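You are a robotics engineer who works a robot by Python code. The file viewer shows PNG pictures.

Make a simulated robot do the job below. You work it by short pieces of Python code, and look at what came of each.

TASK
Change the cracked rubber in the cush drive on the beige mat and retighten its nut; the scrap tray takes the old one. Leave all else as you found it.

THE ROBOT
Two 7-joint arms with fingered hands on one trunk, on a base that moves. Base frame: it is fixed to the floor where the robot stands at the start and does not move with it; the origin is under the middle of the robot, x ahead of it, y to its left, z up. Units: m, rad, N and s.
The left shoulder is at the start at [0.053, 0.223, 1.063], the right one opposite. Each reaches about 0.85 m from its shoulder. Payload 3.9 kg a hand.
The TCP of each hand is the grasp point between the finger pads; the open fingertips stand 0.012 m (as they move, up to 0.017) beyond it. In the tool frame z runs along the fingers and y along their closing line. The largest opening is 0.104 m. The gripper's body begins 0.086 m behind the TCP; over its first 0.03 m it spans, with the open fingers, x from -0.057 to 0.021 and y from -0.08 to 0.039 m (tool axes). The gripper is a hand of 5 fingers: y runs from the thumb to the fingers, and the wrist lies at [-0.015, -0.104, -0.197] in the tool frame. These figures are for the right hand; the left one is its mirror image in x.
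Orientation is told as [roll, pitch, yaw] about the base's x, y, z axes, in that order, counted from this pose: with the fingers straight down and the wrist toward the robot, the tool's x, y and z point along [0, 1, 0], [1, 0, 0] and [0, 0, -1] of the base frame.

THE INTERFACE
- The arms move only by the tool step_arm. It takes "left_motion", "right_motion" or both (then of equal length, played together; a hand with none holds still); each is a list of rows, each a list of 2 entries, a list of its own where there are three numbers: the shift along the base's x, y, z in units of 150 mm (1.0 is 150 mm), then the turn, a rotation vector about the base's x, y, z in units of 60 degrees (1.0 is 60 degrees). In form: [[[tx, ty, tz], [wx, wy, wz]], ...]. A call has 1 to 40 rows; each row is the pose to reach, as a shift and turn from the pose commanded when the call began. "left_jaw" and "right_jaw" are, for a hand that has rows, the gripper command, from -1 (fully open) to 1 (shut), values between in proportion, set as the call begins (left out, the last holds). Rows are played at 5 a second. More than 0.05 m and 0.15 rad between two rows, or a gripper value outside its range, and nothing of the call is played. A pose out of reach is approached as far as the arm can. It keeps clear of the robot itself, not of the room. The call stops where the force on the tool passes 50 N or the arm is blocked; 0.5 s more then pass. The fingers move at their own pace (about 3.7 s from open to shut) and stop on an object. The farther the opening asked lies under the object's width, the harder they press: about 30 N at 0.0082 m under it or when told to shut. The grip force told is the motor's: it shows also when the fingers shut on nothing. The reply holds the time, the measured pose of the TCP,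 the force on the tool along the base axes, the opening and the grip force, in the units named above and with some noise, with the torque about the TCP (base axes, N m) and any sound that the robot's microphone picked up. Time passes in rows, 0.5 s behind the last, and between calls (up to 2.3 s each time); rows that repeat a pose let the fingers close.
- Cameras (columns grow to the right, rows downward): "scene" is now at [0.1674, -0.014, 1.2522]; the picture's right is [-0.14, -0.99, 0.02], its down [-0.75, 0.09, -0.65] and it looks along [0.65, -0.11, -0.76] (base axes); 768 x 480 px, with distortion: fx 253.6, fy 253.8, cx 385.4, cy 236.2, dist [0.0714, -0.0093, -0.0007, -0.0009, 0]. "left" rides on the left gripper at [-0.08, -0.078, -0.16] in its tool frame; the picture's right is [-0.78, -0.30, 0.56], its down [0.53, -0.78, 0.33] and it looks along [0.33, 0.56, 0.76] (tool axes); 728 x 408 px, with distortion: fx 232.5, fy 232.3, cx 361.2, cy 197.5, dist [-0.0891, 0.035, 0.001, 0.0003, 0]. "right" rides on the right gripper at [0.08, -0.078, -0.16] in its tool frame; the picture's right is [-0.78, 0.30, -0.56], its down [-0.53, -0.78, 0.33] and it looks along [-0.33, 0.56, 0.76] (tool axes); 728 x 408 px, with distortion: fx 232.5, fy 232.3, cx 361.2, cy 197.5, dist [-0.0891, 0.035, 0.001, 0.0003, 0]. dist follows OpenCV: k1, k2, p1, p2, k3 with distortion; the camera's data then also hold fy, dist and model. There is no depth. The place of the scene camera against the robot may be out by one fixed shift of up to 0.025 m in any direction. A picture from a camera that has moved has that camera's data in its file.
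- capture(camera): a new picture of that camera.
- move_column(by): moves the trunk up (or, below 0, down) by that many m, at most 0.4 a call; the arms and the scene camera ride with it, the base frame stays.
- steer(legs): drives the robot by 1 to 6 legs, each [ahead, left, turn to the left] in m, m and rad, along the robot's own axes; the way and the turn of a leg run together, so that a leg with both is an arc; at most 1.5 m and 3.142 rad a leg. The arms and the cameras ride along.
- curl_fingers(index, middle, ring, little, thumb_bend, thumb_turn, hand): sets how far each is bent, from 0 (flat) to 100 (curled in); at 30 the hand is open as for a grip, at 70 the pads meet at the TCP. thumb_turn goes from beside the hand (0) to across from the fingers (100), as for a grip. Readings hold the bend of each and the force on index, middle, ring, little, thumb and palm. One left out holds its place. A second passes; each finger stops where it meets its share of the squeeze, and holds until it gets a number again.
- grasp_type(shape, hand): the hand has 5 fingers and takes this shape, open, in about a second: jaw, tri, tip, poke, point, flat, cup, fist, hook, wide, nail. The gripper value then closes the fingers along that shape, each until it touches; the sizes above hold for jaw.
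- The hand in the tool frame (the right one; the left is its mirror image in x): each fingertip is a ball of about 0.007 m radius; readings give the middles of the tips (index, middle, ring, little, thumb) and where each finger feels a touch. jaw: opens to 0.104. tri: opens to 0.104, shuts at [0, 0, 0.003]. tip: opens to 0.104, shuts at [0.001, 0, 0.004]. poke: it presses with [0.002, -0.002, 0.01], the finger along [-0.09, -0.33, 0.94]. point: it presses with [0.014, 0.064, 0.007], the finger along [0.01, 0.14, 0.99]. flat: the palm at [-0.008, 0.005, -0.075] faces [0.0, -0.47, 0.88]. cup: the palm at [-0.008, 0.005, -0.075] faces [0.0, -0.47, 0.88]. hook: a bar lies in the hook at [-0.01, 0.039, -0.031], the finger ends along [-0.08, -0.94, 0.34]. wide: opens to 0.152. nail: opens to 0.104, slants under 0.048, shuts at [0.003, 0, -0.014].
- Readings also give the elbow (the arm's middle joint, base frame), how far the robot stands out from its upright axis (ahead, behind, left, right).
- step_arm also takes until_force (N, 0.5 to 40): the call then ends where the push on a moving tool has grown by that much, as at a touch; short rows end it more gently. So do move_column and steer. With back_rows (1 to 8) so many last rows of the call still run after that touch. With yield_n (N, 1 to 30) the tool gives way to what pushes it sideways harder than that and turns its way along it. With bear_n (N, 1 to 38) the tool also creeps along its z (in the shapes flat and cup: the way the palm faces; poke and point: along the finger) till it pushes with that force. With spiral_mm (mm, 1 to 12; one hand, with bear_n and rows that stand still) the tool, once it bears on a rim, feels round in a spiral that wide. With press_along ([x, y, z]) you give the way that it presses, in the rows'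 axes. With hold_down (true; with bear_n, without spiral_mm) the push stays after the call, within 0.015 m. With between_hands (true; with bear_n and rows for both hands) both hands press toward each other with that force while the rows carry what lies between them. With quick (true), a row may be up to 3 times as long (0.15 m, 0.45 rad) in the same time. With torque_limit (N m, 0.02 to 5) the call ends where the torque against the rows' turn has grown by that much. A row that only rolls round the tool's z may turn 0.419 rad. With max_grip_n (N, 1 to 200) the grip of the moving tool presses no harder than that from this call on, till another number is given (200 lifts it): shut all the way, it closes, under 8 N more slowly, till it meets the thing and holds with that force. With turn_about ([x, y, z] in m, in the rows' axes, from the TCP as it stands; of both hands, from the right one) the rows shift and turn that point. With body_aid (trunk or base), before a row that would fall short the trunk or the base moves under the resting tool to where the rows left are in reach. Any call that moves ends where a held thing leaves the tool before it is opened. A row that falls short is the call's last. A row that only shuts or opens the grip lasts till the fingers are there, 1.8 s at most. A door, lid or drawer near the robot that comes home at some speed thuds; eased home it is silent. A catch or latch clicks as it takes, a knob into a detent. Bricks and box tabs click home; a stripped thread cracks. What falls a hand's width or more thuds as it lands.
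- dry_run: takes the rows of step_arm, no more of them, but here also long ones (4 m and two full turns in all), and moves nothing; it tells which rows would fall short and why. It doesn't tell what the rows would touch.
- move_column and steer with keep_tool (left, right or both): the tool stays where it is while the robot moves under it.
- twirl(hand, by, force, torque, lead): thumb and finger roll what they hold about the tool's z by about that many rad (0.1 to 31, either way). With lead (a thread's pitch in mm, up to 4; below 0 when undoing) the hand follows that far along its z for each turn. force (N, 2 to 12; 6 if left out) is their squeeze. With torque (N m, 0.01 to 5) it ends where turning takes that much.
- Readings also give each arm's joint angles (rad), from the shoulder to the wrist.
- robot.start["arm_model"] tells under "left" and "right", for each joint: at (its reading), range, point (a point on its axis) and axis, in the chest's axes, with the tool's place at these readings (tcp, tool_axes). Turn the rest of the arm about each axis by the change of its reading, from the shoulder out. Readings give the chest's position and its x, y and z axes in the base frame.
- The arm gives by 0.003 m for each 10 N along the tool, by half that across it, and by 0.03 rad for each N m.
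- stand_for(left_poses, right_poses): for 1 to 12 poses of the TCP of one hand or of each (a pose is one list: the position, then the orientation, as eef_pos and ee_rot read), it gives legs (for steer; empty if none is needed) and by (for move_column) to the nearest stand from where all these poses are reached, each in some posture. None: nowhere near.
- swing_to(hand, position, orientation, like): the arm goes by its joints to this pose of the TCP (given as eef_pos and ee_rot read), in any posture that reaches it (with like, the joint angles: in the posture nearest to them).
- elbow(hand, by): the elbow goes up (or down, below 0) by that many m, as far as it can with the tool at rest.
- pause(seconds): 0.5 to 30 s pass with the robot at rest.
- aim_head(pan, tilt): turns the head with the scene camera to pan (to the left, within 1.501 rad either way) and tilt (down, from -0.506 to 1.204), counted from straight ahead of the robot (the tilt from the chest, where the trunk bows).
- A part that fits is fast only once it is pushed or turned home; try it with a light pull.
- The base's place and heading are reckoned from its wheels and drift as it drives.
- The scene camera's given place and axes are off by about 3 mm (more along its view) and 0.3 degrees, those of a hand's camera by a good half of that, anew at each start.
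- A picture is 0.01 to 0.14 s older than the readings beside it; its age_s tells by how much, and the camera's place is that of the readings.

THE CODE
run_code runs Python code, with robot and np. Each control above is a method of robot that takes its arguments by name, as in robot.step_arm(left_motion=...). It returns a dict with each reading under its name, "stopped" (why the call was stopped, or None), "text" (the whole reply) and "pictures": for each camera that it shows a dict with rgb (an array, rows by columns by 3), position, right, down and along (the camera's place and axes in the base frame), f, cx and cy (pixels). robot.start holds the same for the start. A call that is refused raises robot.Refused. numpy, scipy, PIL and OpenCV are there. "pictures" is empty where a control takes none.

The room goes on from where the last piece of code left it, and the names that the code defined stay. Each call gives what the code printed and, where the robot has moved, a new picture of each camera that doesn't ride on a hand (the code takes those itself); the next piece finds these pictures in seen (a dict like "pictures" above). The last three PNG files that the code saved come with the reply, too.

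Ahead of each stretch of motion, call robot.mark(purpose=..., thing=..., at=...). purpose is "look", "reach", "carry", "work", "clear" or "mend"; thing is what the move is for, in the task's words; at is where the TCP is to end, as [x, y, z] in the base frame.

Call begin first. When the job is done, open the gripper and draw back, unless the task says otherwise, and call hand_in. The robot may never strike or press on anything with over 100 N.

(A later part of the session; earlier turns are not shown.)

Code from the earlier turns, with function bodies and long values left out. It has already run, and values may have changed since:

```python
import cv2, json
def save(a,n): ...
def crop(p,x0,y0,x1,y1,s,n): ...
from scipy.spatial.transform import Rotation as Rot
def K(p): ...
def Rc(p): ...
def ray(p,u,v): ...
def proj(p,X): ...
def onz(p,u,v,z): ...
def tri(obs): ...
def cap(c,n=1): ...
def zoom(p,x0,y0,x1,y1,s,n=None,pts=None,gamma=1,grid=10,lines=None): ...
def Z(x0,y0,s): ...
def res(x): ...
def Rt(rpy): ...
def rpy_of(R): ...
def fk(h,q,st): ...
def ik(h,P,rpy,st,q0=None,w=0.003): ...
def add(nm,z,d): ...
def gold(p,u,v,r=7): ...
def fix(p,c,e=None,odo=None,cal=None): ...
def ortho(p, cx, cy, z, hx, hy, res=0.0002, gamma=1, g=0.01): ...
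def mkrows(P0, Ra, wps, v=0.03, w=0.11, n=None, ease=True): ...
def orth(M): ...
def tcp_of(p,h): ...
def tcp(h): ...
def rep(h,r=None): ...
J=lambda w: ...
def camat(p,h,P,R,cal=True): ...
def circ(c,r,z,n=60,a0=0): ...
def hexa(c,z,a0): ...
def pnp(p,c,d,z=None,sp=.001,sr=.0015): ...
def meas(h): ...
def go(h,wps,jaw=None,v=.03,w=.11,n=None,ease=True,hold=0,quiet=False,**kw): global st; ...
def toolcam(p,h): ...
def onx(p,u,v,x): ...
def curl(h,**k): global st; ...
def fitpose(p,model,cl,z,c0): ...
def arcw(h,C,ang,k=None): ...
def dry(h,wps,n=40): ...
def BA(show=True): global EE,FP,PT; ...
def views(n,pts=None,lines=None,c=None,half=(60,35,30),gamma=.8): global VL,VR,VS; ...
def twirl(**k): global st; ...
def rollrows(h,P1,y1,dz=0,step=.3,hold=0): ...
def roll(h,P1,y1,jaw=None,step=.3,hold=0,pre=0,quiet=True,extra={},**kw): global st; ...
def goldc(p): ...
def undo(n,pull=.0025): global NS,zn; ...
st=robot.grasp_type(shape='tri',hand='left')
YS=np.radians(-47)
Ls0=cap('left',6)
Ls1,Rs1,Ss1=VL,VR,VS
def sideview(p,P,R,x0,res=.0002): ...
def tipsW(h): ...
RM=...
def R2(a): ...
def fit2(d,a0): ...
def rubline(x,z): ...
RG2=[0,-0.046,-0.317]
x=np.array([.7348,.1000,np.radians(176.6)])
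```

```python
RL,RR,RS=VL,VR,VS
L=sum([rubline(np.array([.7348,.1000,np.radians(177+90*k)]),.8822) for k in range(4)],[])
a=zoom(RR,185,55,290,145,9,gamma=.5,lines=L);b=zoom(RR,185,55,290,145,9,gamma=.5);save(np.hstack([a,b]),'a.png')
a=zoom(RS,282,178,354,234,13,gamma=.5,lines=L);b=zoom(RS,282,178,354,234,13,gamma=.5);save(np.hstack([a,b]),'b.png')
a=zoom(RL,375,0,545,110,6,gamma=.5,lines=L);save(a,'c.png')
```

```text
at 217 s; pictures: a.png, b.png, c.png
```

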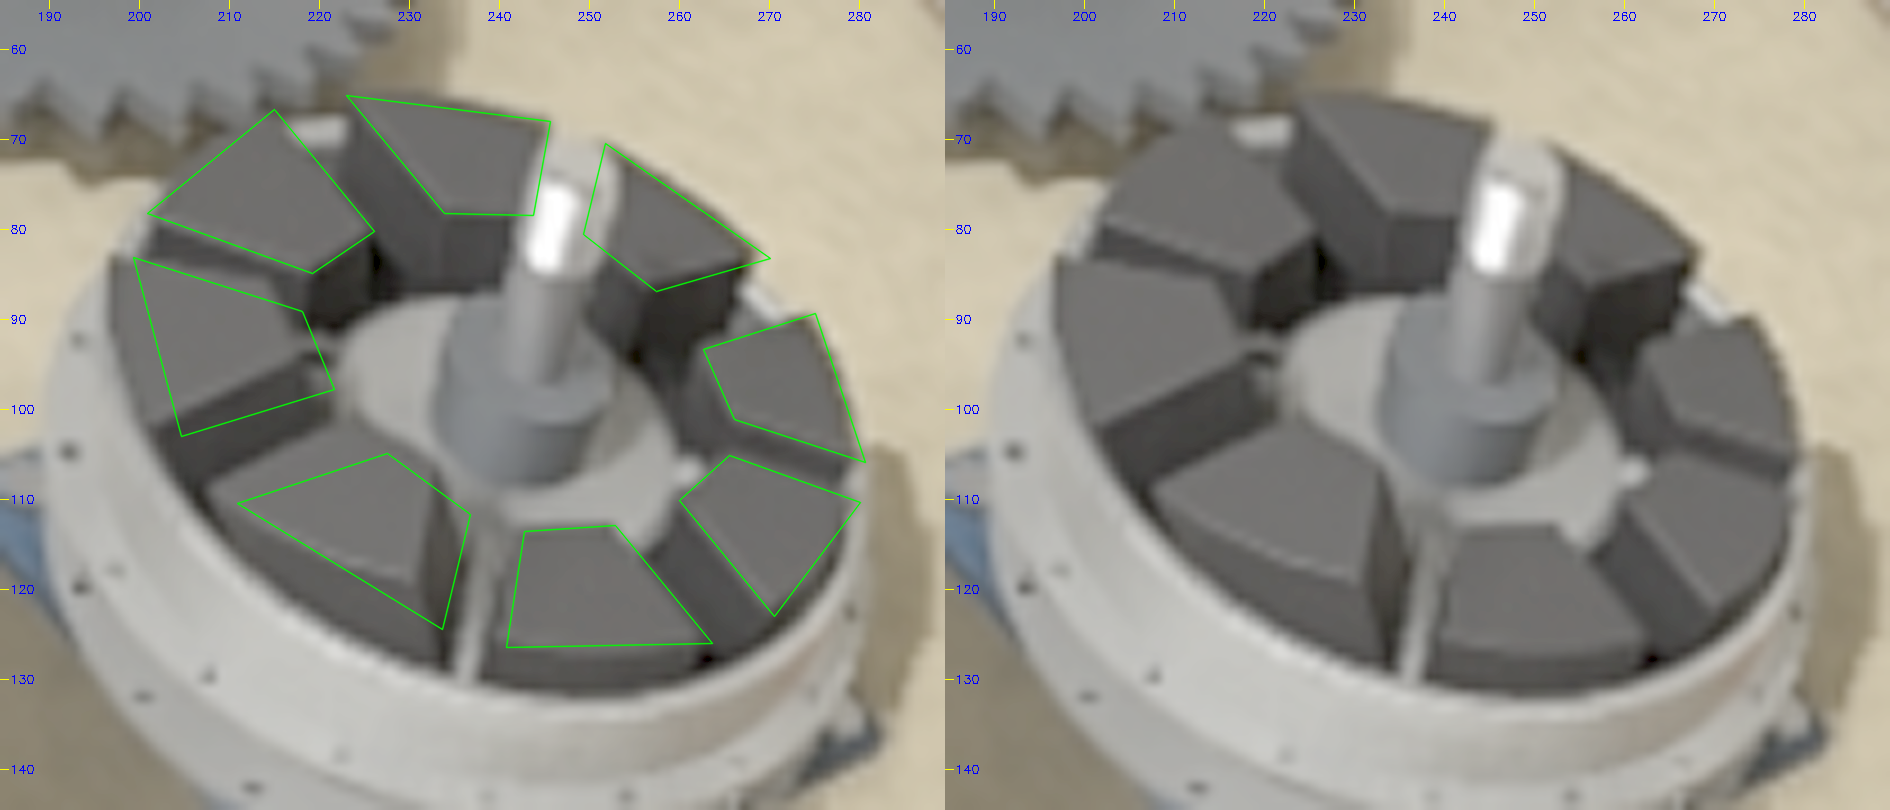

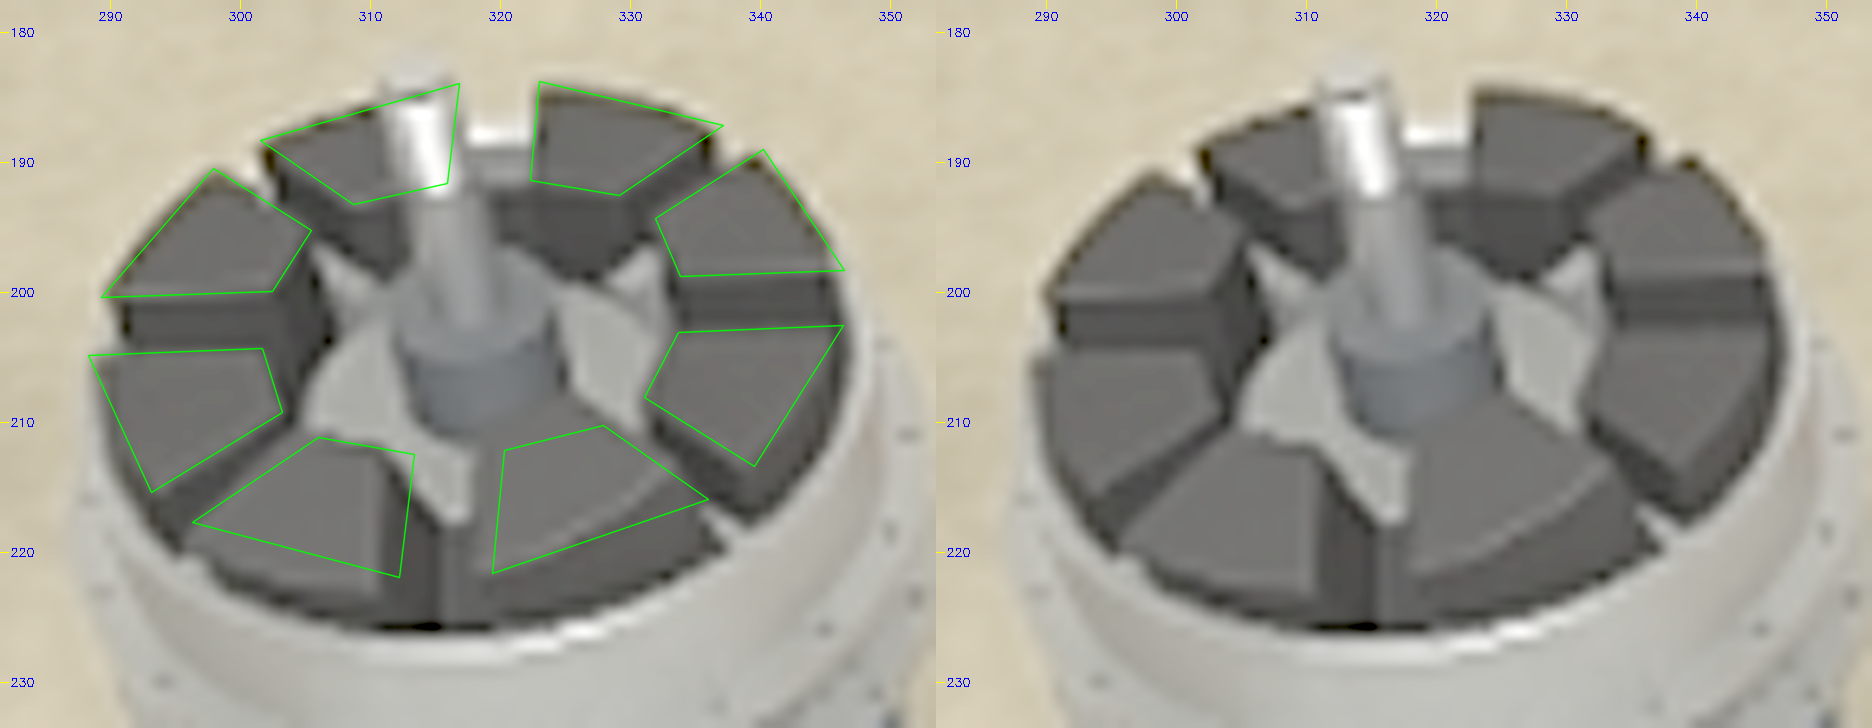

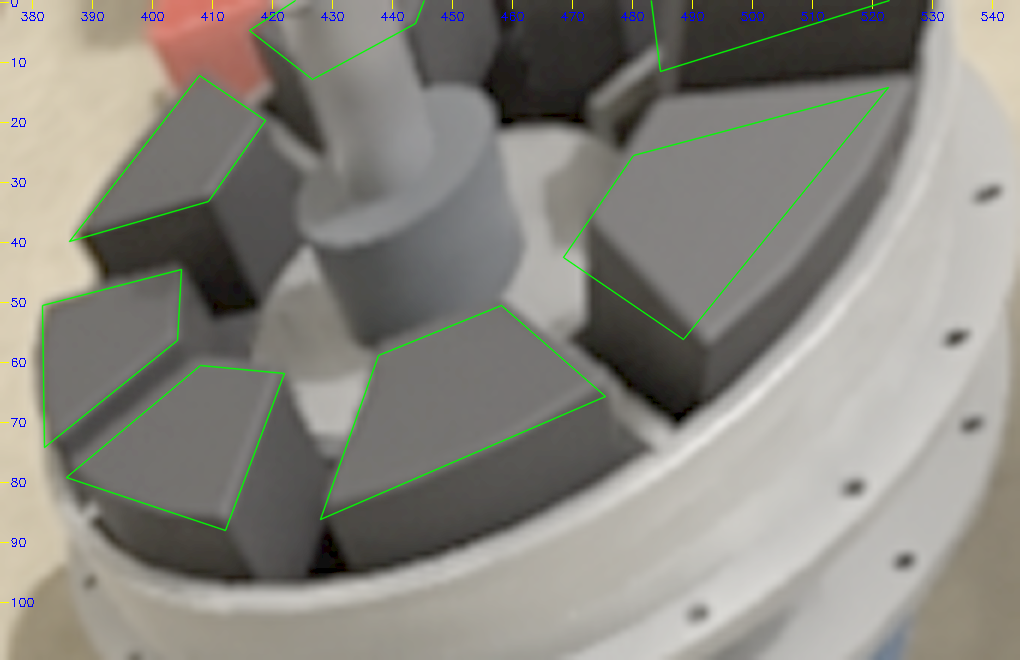

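```python
zr=Z(185,55,9);zs=Z(282,178,13);zl=Z(375,0,6)
O={'Qo1':((415,580),(672,465),None),'Qi1':((435,472),(581,395),None),'Qi2':((352,417),(479,430),None),'Qo2':((205,488),(474,573),None),
'Pi2':((300,355),(382,450),(657,98)),'Pi1':((267,280),(302,430),(590,212)),'Po2':((150,428),(377,592),(912,76)),'Po1':((115,257),(189,525),(707,337))}
NW={}
for k,(r,s,l) in O.items():
    X,e=tri([(RR,*zr(*r)),(RS,*zs(*s))]+([(RL,*zl(*l))] if l else []));NW[k]=X;print(k,X,X-PT[k],e)
A=np.array(list(NW.values()));c=np.linalg.lstsq(np.c_[A[:,:2]-[.695,.102],np.ones(8)],A[:,2],rcond=None)[0];print(c)
print(st['right_fingertips'],st['right_bend'])
```

```text
Qo1 [0.6863 0.0694 0.8927] [-0.0023  0.0028  0.0105] [array([ 0. , -0.1]), array([0.1, 0.1])]
Qi1 [0.6996 0.0819 0.8956] [-0.0095 -0.0014  0.0168] [array([-0.,  0.]), array([-0., -0.])]
Qi2 [0.6973 0.0968 0.8923] [-0.0051  0.001   0.0094] [array([ 0. , -0.1]), array([0., 0.])]
Qo2 [0.6739 0.098  0.8867] [-0.0034  0.0012  0.0037] [array([ 0. , -0.1]), array([0.1, 0.1])]
Pi2 [0.6994 0.1109 0.8893] [-0.0051  0.0011  0.008 ] [array([-0.1, -0. ]), array([ 0.2, -0.5]), array([1.1, 1. ])]
Pi1 [0.7046 0.1236 0.8885] [-0.0044 -0.0001  0.0055] [array([0.4, 0.5]), array([-0.4, -0.1]), array([ 0.4, -0.3])]
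Po2 [0.6758 0.1117 0.8835] [-0.0037  0.0007  0.0017] [array([ 0.1, -0.3]), array([ 0.2, -0.3]), array([1.4, 0.8])]
Po1 [0.6913 0.1393 0.8828] [-0.0032 -0.0005  0.0005] [array([ 0.3, -0.1]), array([-0.1,  0.4]), array([-0.4, -0.7])]
[ 0.2407 -0.1753  0.8902]
[[0.0057, 0.0314, 0.0038], [-0.0116, 0.0324, 0.0041], [-0.0237, -0.0146, -0.0543], [-0.0353, -0.014, -0.0603], [-0.0003, -0.0163, 0.0027]] [52.0, 50.0, 95.0, 96.0, 63.0, 100.0]
at 217 s; pictures: none, as the robot has not moved
```

```python
from scipy.optimize import least_squares
print(RM)
x0=np.array([.7348,.1000,np.radians(177)])
Lk=rubline(x0,.8822);keys=list(RM.keys());M=dict(zip(keys,np.r_[Lk[0][:4],Lk[1][:4]]));c0=np.mean(list(M.values()),0)-[0,0,.012]
def T(x,P): return (np.atleast_2d(P)-c0)@Rot.from_rotvec(x[3:]).as_matrix().T+c0+x[:3]
def res(x):
    r=[]
    for k,(a,s,l) in O.items():
        P=T(x,M[k]);r+=list(proj(RR,P)[0]-zr(*a)-[1,0]);r+=list(proj(RS,P)[0]-zs(*s))
        if l:r+=list(.5*(proj(RL,P)[0]-zl(*l)))
    return r
s=least_squares(res,np.zeros(6));print(s.x,np.degrees(s.x[3:]),np.std(s.fun))
for k in keys:
    t,b=T(s.x,M[k])[0],T(s.x,M[k]-[0,0,.024])[0];print(k,t,b,'r %.4f'%np.hypot(*(b[:2]-x0[:2])),'ang %.1f'%(np.degrees(np.arctan2(*(b[:2]-x0[:2])[::-1]))%360))
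Ls=[circ(x0,.0125,z) for z in(.884,.872,.866)]+[circ(x0,.033,z) for z in(.866,)]+[T(s.x,l) for l in Lk]
save(zoom(RL,375,0,545,110,6,gamma=.5,lines=Ls),'a.png');save(np.hstack([zoom(RR,185,55,290,145,9,gamma=.5,lines=Ls),cv2.resize(zoom(RS,282,178,354,234,13,gamma=.5,lines=Ls),(1041,810))]),'b.png')
```

```text
{'Po1': (np.float64(0.04324329429374553), np.float64(-0.03667298049824306)), 'Pi1': (0.0265, -0.0207), 'Pi2': (0.031, -0.0065), 'Po2': (0.0563, -0.0065), 'Qo2': (0.0563, 0.0065), 'Qi2': (0.031, 0.0065), 'Qi1': (0.0265, 0.0207), 'Qo1': (np.float64(0.04324329429374553), np.float64(0.03667298049824306))}
[-0.001  -0.0003  0.0067 -0.1669 -0.2154 -0.013 ] [ -9.5633 -12.3409  -0.7457] 0.5349651618096257
Po1 [0.6911 0.14   0.882 ] [0.6962 0.136  0.8589] r 0.0528 ang 136.9
Pi1 [0.7061 0.1235 0.8882] [0.7112 0.1195 0.865 ] r 0.0306 ang 140.4
Pi2 [0.7006 0.1097 0.8893] [0.7057 0.1058 0.8662] r 0.0297 ang 168.8
Po2 [0.676  0.1109 0.8837] [0.681  0.1069 0.8606] r 0.0542 ang 172.7
Qo2 [0.6749 0.0981 0.8857] [0.68   0.0941 0.8626] r 0.0551 ang 186.1
Qi2 [0.6995 0.0969 0.8913] [0.7046 0.0929 0.8682] r 0.0310 ang 193.1
Qi1 [0.7028 0.0827 0.8945] [0.7078 0.0788 0.8713] r 0.0343 ang 218.2
Qo1 [0.6851 0.0678 0.8932] [0.6902 0.0638 0.87  ] r 0.0574 ang 219.1
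at 217 s; pictures: a.png, b.png
```

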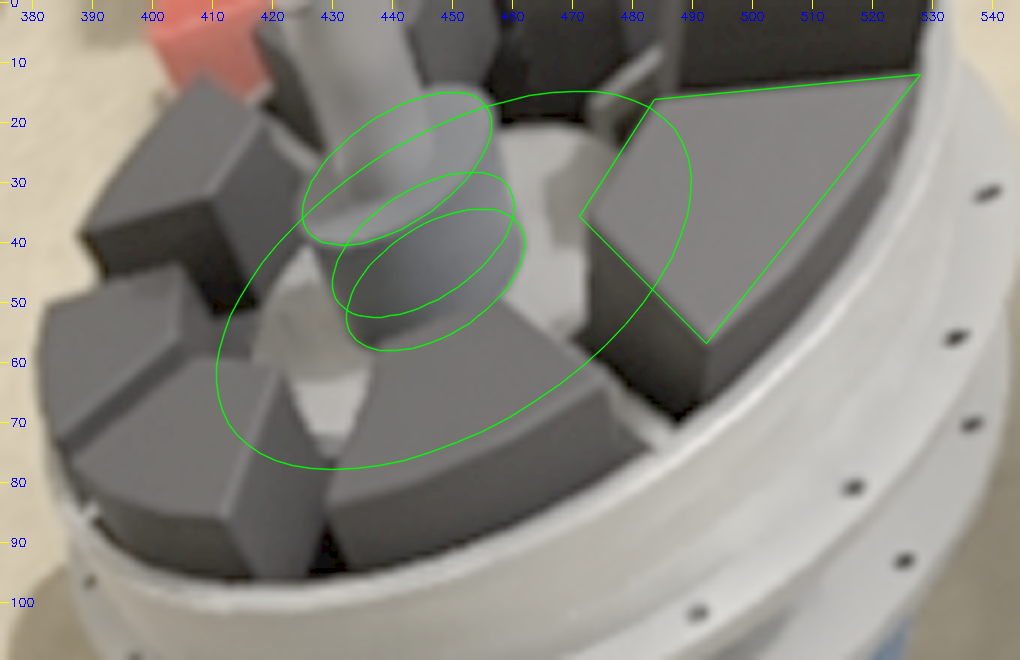

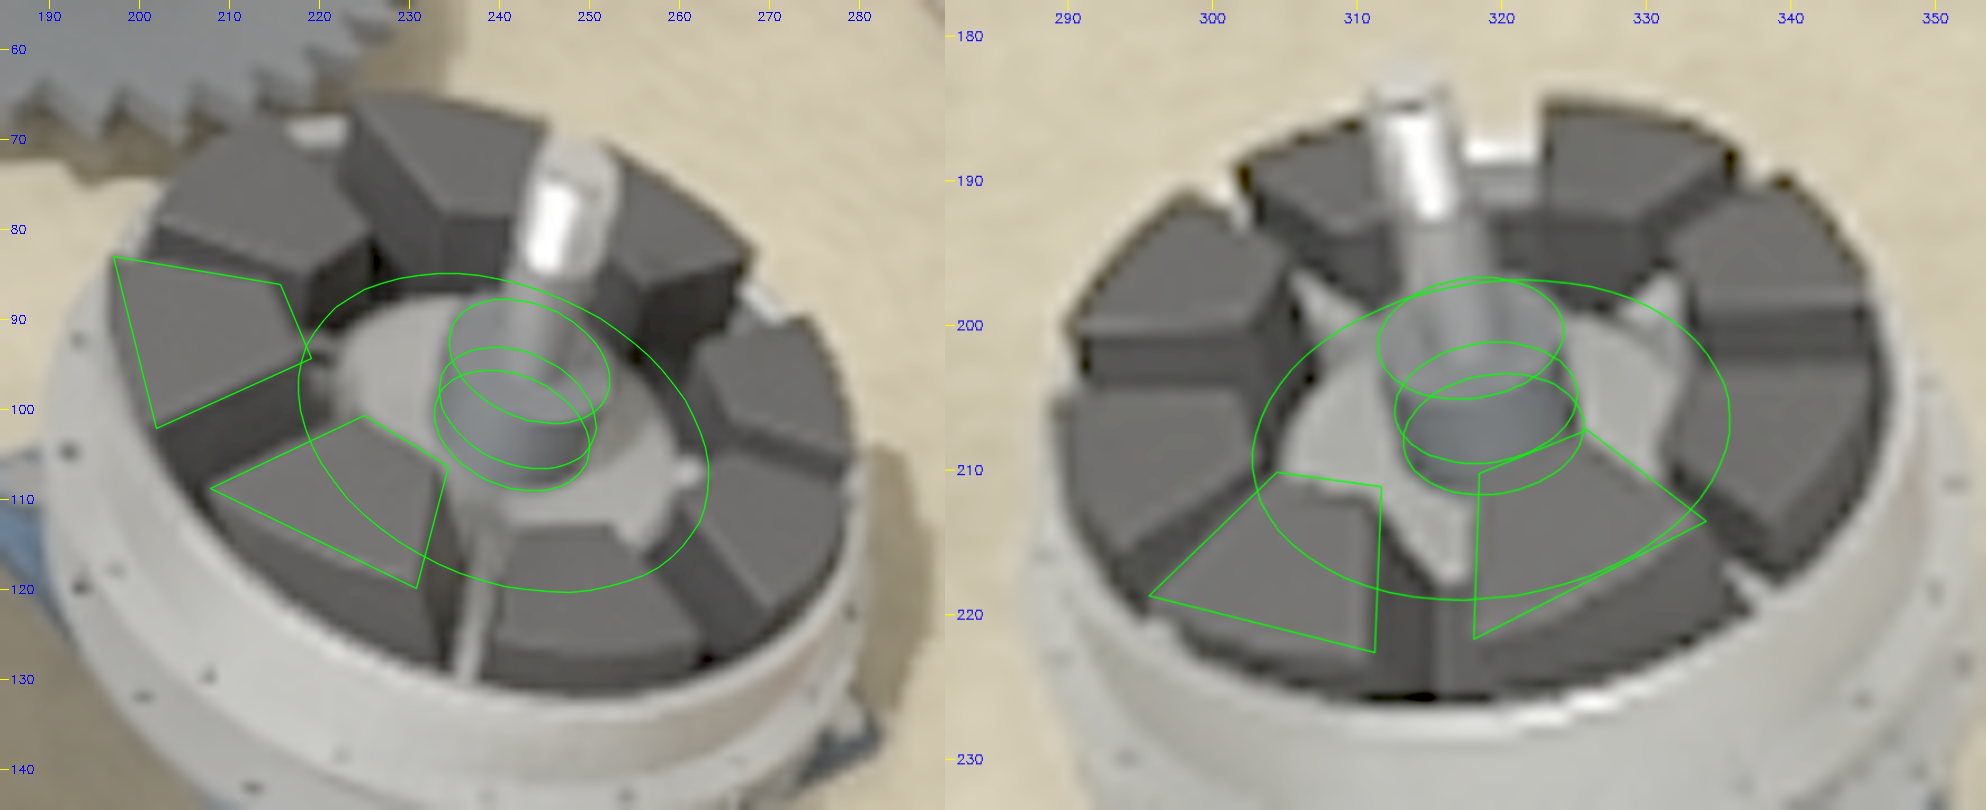

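```python
PG=[0,0,-.25];PP=np.array([.693,.083,.8922]);TP=PP-Rt(PG)@[.002,-.002,.01];print(TP)
robot.mark(purpose='mend',thing='new rubber',at=[float(TP[0]),float(TP[1]),.892])
st=robot.grasp_type(shape='poke',hand='right');print(st['right_fingertips'],st['right_bend'])
go('right',[([.665,.02,.985],[0,0,-.1]),(TP+[-.003,-.005,.05],PG),(TP+[0,0,.012],PG)],v=.03)
print(tipsW('right'))
views('a.png',c=[.695,.09,.89],half=(60,50,30),gamma=.5,pts=[PP])
```

```text
[0.6944 0.0806 0.9022]
[[0.0002, 0.0057, 0.0049], [-0.0083, -0.0038, -0.0422], [-0.0251, -0.0071, -0.051], [-0.0388, -0.0092, -0.0552], [0.0101, -0.0007, -0.0375]] [67.0, 90.0, 93.0, 92.0, 100.0, 95.0]
t 221.2 STOP None
  right tcp [0.6962 0.0797 0.9131] [ 0.0034 -0.003  -0.2502] read [0.6942, 0.0788, 0.9127] [0.002, 0.0, -0.252] cmd [0.6944 0.0806 0.9142] [ 0.    0.   -0.25]
  F [0.4, 1.3, 0.4] M [0.02, 0.01, -0.02] w 0.0002 g 0.1 ff [0.0, 0.1, 0.1, 0.1, 0.1, 0.0]
   left_touch [[-0.0083, 0.0193, 0.0034], [0.0067, 0.0174, 0.0034], None, None, [0.0, -0.0212, 0.0029]]
   right joints allow a turn about the tool's z of [1.571, -3.142]
[[0.697  0.0817 0.9099]
 [0.6883 0.0721 0.9597]
 [0.6828 0.0566 0.9682]
 [0.6772 0.045  0.9745]
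 [0.6935 0.086  0.9539]]
at 221 s; pictures: scene, a.png
```

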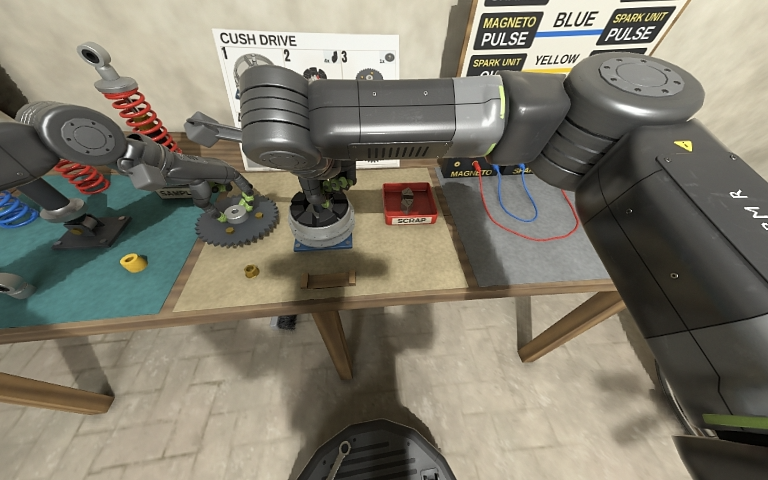

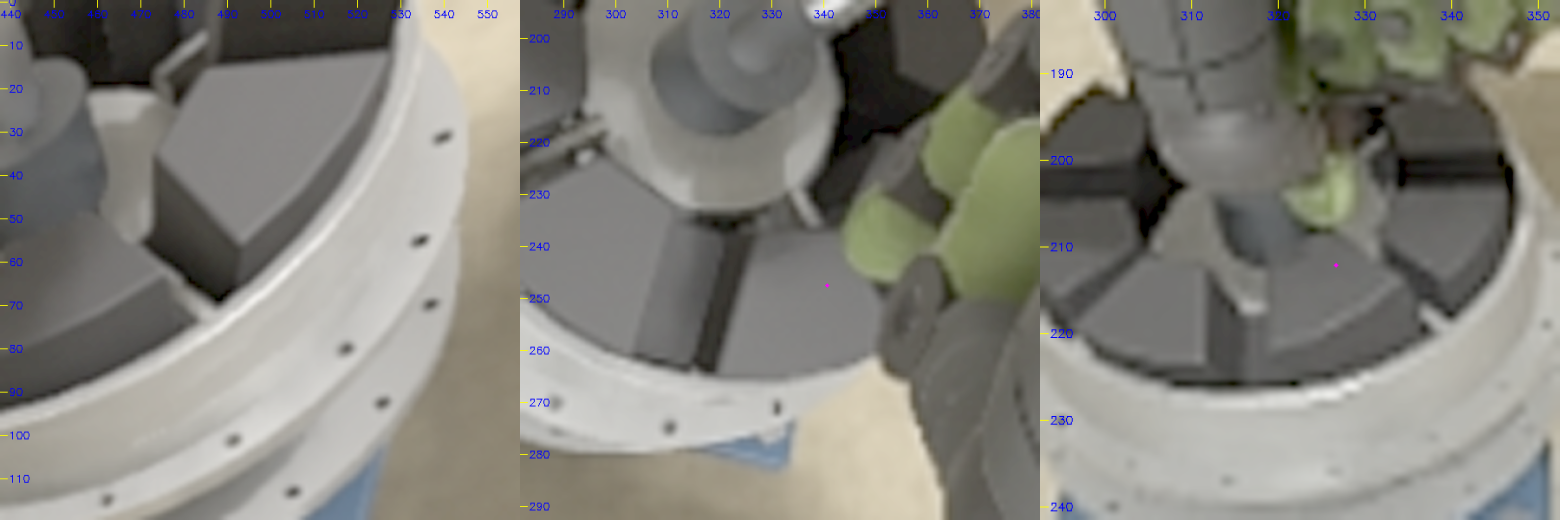

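```python
robot.mark(purpose='work',thing='new rubber',at=[.691,.0815,.892])
go('right',[([.691,.0815,.905],PG),([.691,.0815,.890],PG)],v=.003,ease=False,until_force=6)
print(tipsW('right')[0],st['right_touch'])
L=sum([rubline(np.array([.7348,.1000,np.radians(177+90*k)]),.8822) for k in range(1)],[])
views('a.png',c=[.695,.10,.885],half=(60,55,30),gamma=.5,lines=L)
```

```text
t 223.7 STOP stopped in row 9 (right hand): the force on the tool changed by as much as was asked; the commanded pose now lies on the row's line, as far along as the tool got
  right tcp [0.6916 0.0811 0.894 ] [ 0.0038 -0.0026 -0.2512] read [0.6909, 0.0807, 0.895] [0.002, -0.002, -0.252] cmd [0.6913 0.0809 0.8945] [ 0.0029 -0.0023 -0.2516]
  F [1.4, 0.0, 2.3] M [0.03, -0.02, 0.0] w 0.0002 g 0.0 ff [2.2, 0.0, 0.0, 0.1, 0.1, 0.0]
   left_touch [[-0.009, 0.0186, 0.0045], [0.007, 0.017, 0.0044], None, None, [-0.0008, -0.0211, 0.003]]
   right_touch [[0.0046, 0.0028, 0.0105], None, None, None, None]
   right joints allow a turn about the tool's z of [1.745, -3.142]
   stopped in row 9 (right hand) the force on the tool changed by as much as was asked; the commanded pose now lies on the row's line, as far along as the tool got
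[0.691 0.083 0.892] [[0.0046, 0.0028, 0.0105], None, None, None, None]
at 224 s; pictures: scene, a.png
```

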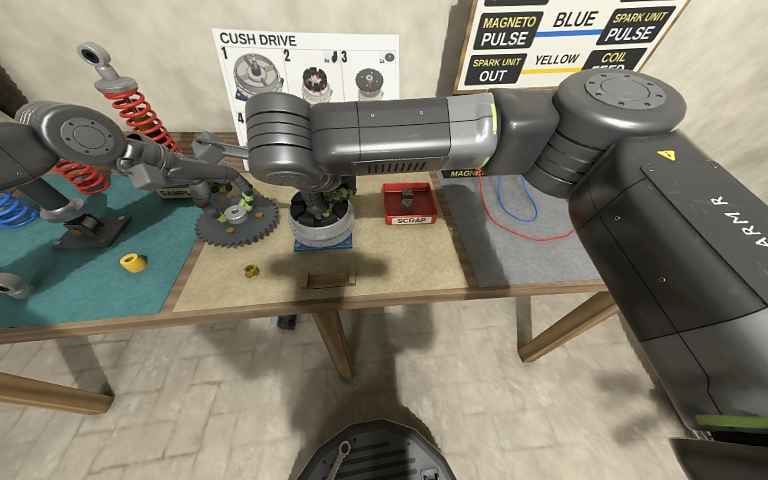

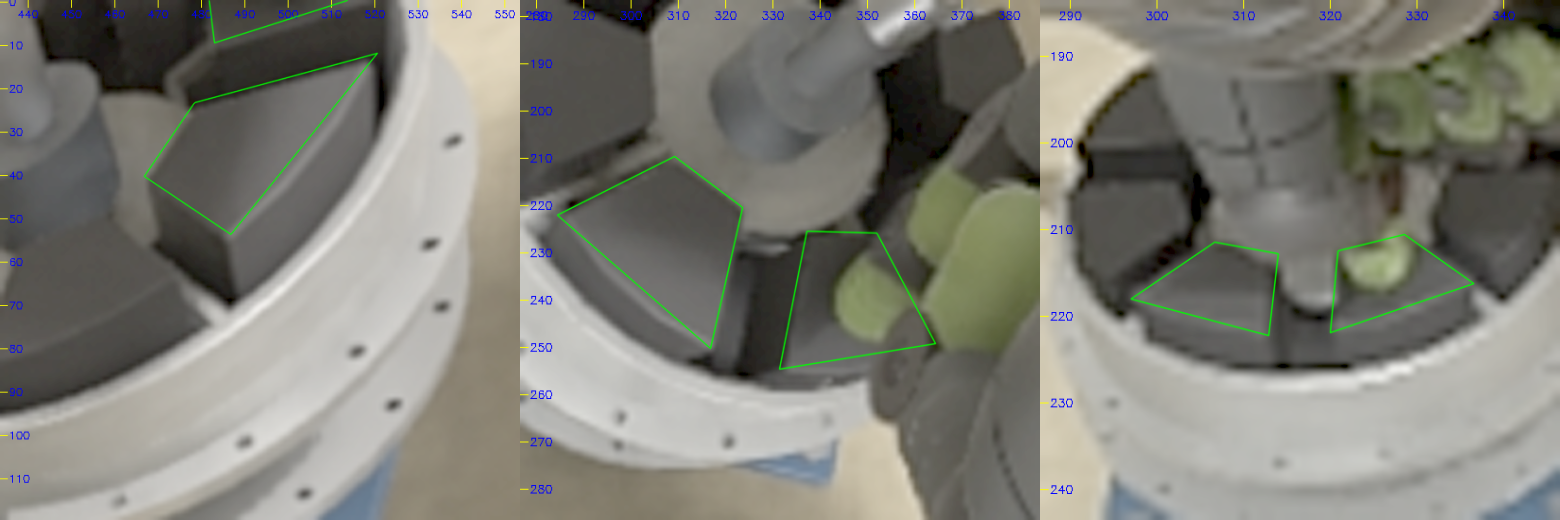

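```python
robot.mark(purpose='clear',thing='new rubber',at=[.62,-.13,1.03])
go('right',[([.691,.081,.915],PG),([.683,.065,.955],PG),([.655,0,1.0],[0,0,-.1]),([.62,-.13,1.03],[0,0,.3])],v=.03)
views('c.png',c=[.735,.1,.88],half=(90,50,40),gamma=.5)
RL,RR,RS=VL,VR,VS
L=sum([rubline(np.array([.7348,.1000,np.radians(177+90*k)]),.8822) for k in range(4)],[])
a=zoom(RR,185,55,290,145,9,gamma=.5,lines=L);b=zoom(RR,185,55,290,145,9,gamma=.5);save(np.hstack([a,b]),'a.png')
a=zoom(RS,282,178,354,234,13,gamma=.5,lines=L);b=zoom(RS,282,178,354,234,13,gamma=.5);save(np.hstack([a,b]),'b.png')
a=zoom(RL,375,0,545,110,6,gamma=.5,lines=L);save(a,'c.png')
```

```text
t 226.6 STOP None
  right tcp [ 0.6206 -0.1314  1.0289] [-0.0009 -0.0016  0.3074] read [0.6187, -0.131, 1.0288] [-0.001, -0.001, 0.306] cmd [ 0.62 -0.13  1.03] [0.  0.  0.3]
  F [0.6, 0.1, 0.0] M [0.03, 0.02, -0.01] w 0.0002 g 0.0 ff [0.1, 0.0, 0.1, 0.1, 0.1, 0.0]
   left_touch [[-0.009, 0.0191, 0.0042], [0.0074, 0.0166, 0.0041], None, None, [-0.0011, -0.021, 0.003]]
   right joints allow a turn about the tool's z of [2.618, -3.316]
at 227 s; pictures: scene, a.png, b.png, c.png
```

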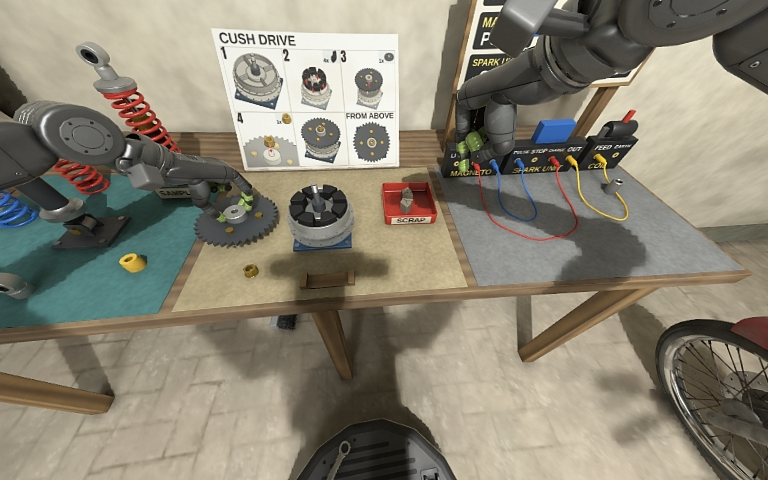

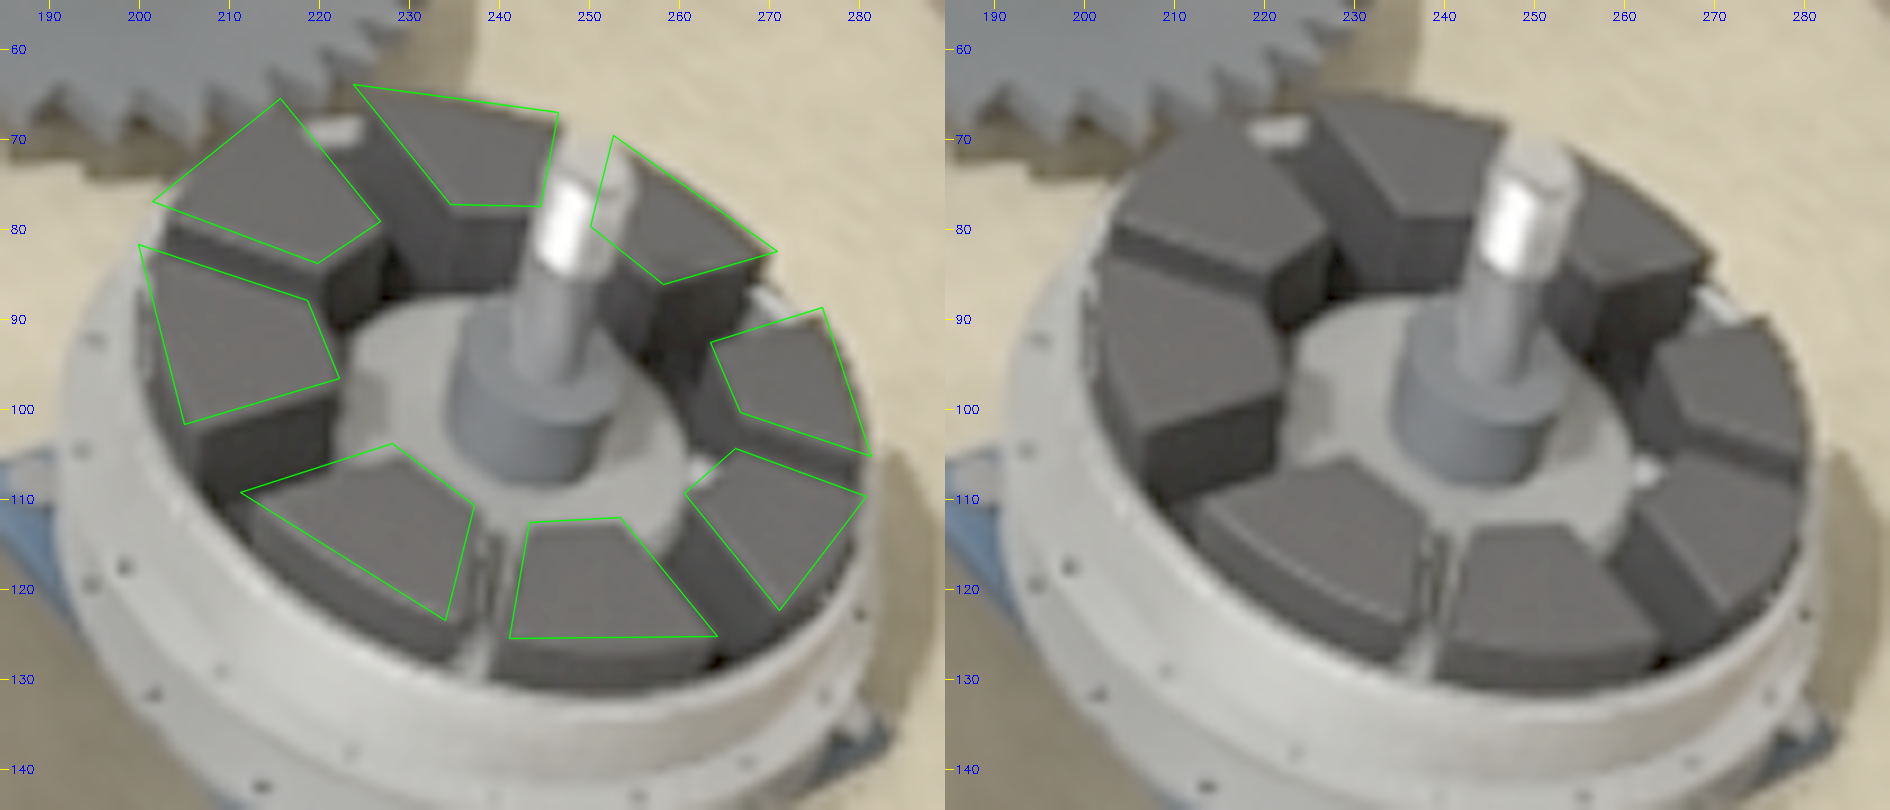

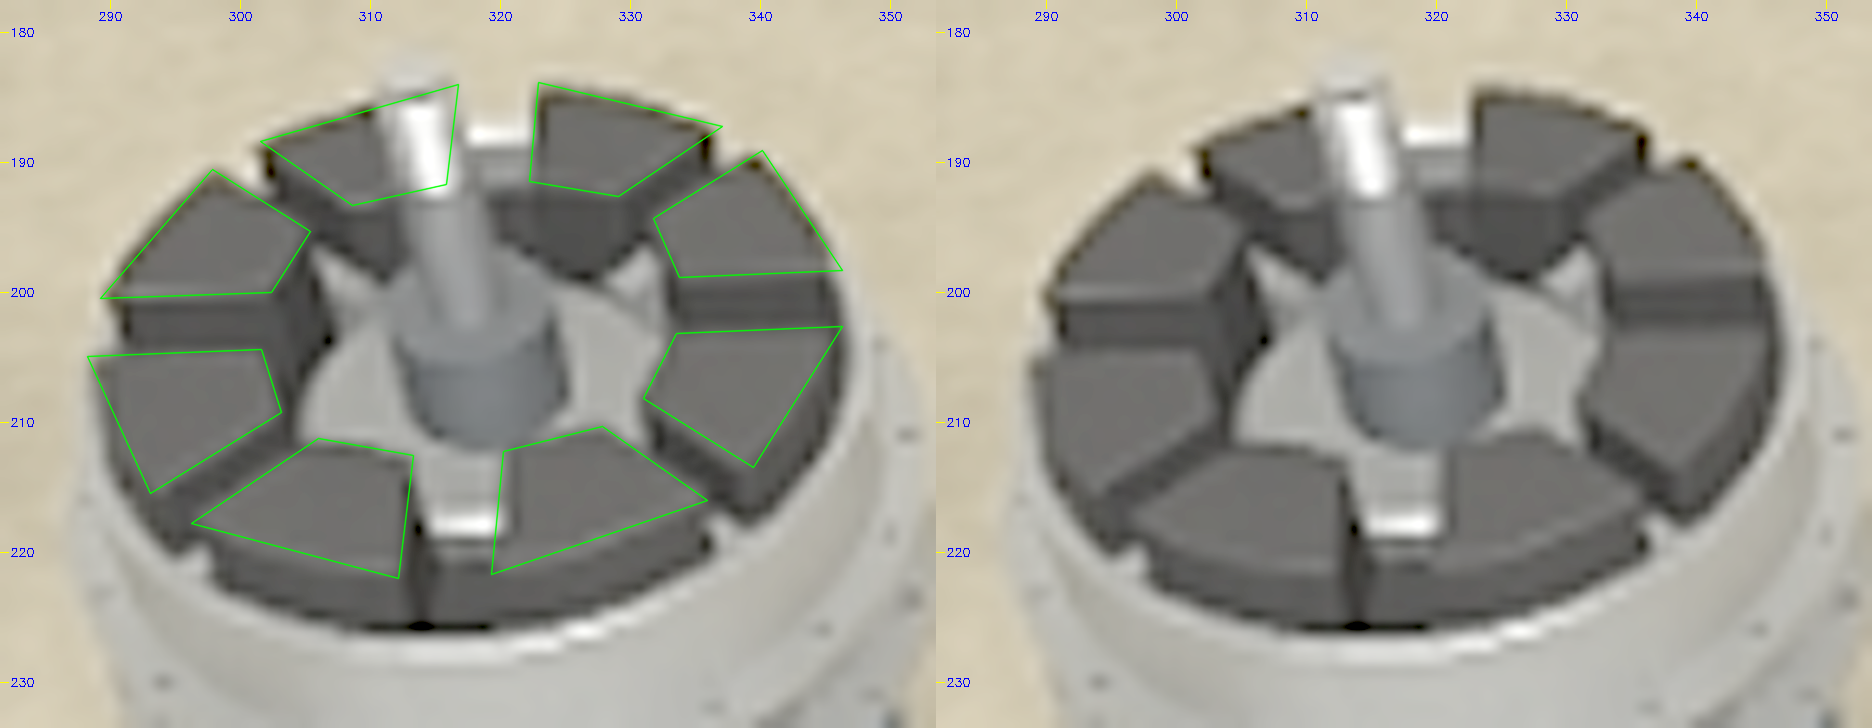

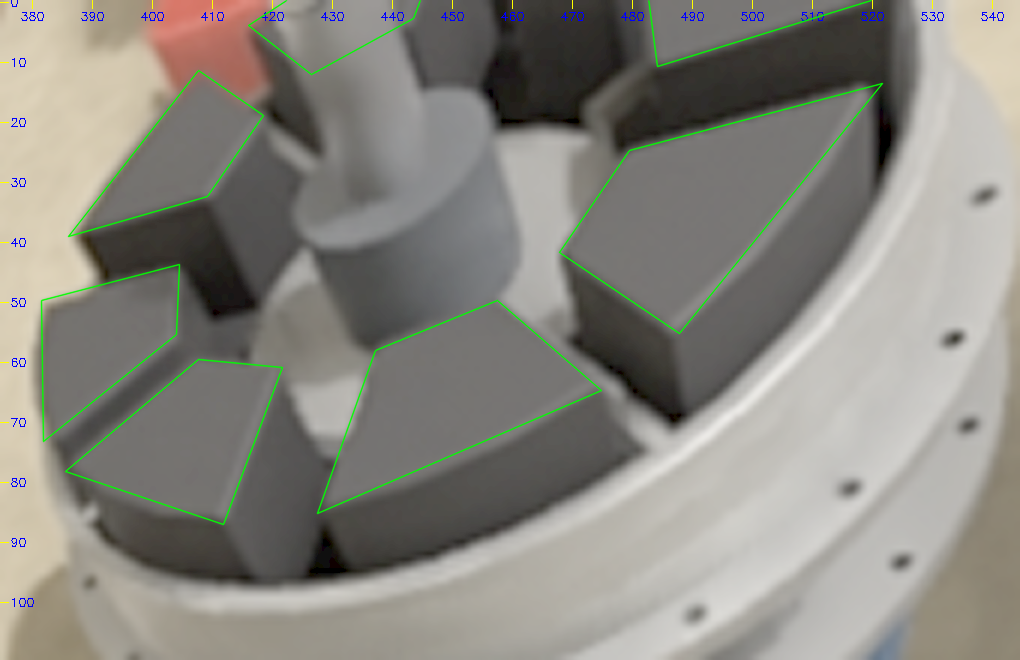

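```python
print(st['left_finger forces'],st['left_force'])
robot.mark(purpose='carry',thing='sprocket',at=[.7349,.0999,.9115])
YS3=[0,0,YS]
go('left',[([.7653,.2748,.875],YS3),([.765,.275,.945],YS3),([.76,.255,.98],YS3),([.745,.17,.997],YS3),([.7349,.0999,.994],YS3)],v=.016)
views('a.png',c=[.735,.1,.95],half=(110,70,55),gamma=.7)
print(st['left_touch'])
a=[zoom(p,300,165,480,345,3,gamma=.7) for p in (Ls0,Ls1,VL)];save(np.hstack(a),'b.png')
```

```text
[13.1, 9.4, 0.0, 0.0, 22.7, 0.0] [1.2, 1.8, -8.4]
t 232.5 STOP None
  left tcp [0.7339 0.0986 0.9952] [ 0.0018 -0.0008 -0.8184] read [0.7334, 0.0992, 0.9954] [0.002, -0.001, -0.817] cmd [0.7349 0.0999 0.994 ] [ 0.      0.     -0.8203]
  F [0.2, -1.0, -10.3] M [0.02, -0.02, 0.03] w 0.0275 g 24.2 ff [13.1, 10.1, 0.0, 0.0, 22.8, 0.0]
   left_touch [[-0.0093, 0.0189, 0.004], [0.0076, 0.0174, 0.0042], None, None, [-0.001, -0.02, 0.0021]]
   left joints allow a turn about the tool's z of [1.571, -2.618]
[[-0.0093, 0.0189, 0.004], [0.0076, 0.0174, 0.0042], None, None, [-0.001, -0.02, 0.0021]]
at 232 s; pictures: scene, a.png, b.png
```

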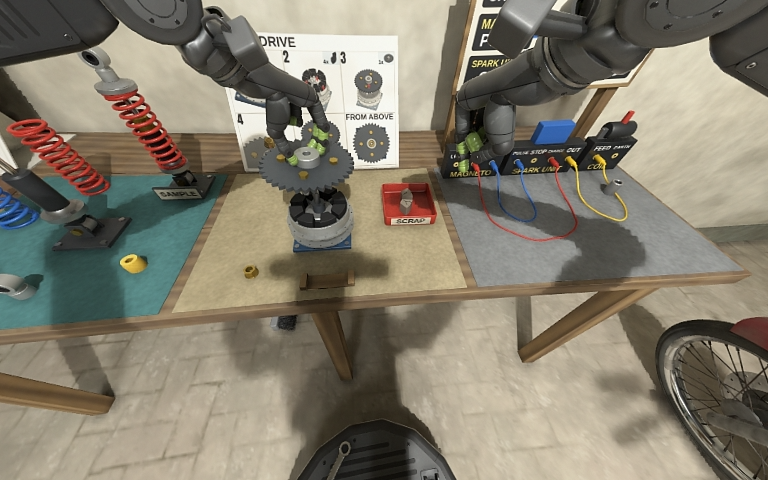

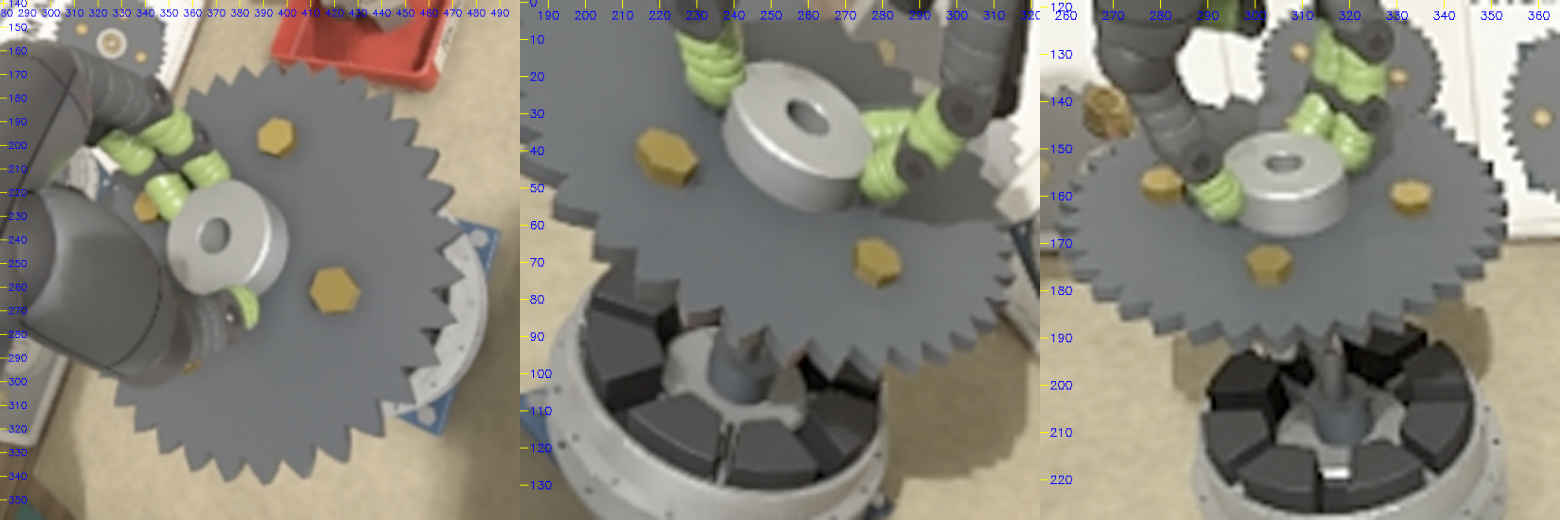

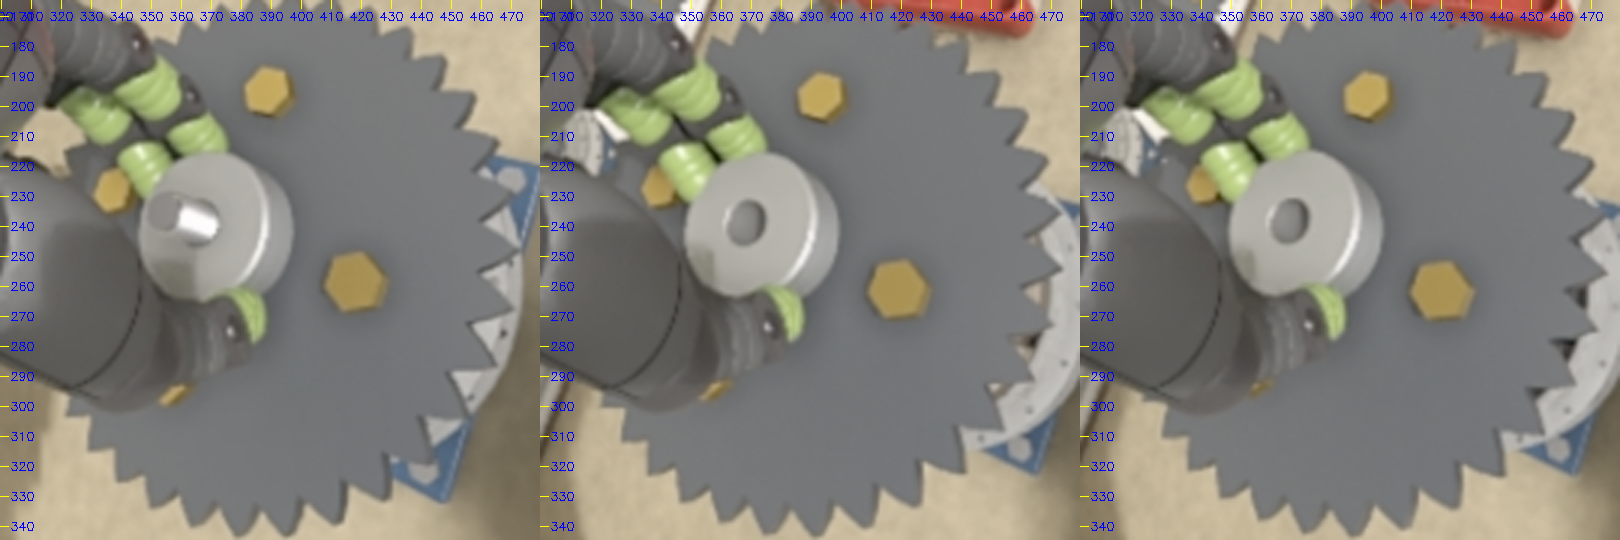

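```python
L2,R2_,S2=VL,VR,VS
save(np.hstack([zoom(p,310,160,480,350,5,gamma=.7) for p in (Ls0,L2)]),'a.png')
Lh=sum([rubline(np.array([.7348,.1000,np.radians(177+90*k)]),.8822) for k in range(4)],[])
save(zoom(R2_,160,0,330,165,7,gamma=.6,pts=[PT['sL'],PT['sR'],PT['plateL'],PT['plateR']]),'b.png')
save(zoom(S2,250,125,365,255,9,gamma=.6,pts=[PT['sL'],PT['sR'],PT['plateL'],PT['plateR']]),'c.png')
```

```text
at 232 s; pictures: a.png, b.png, c.png
```

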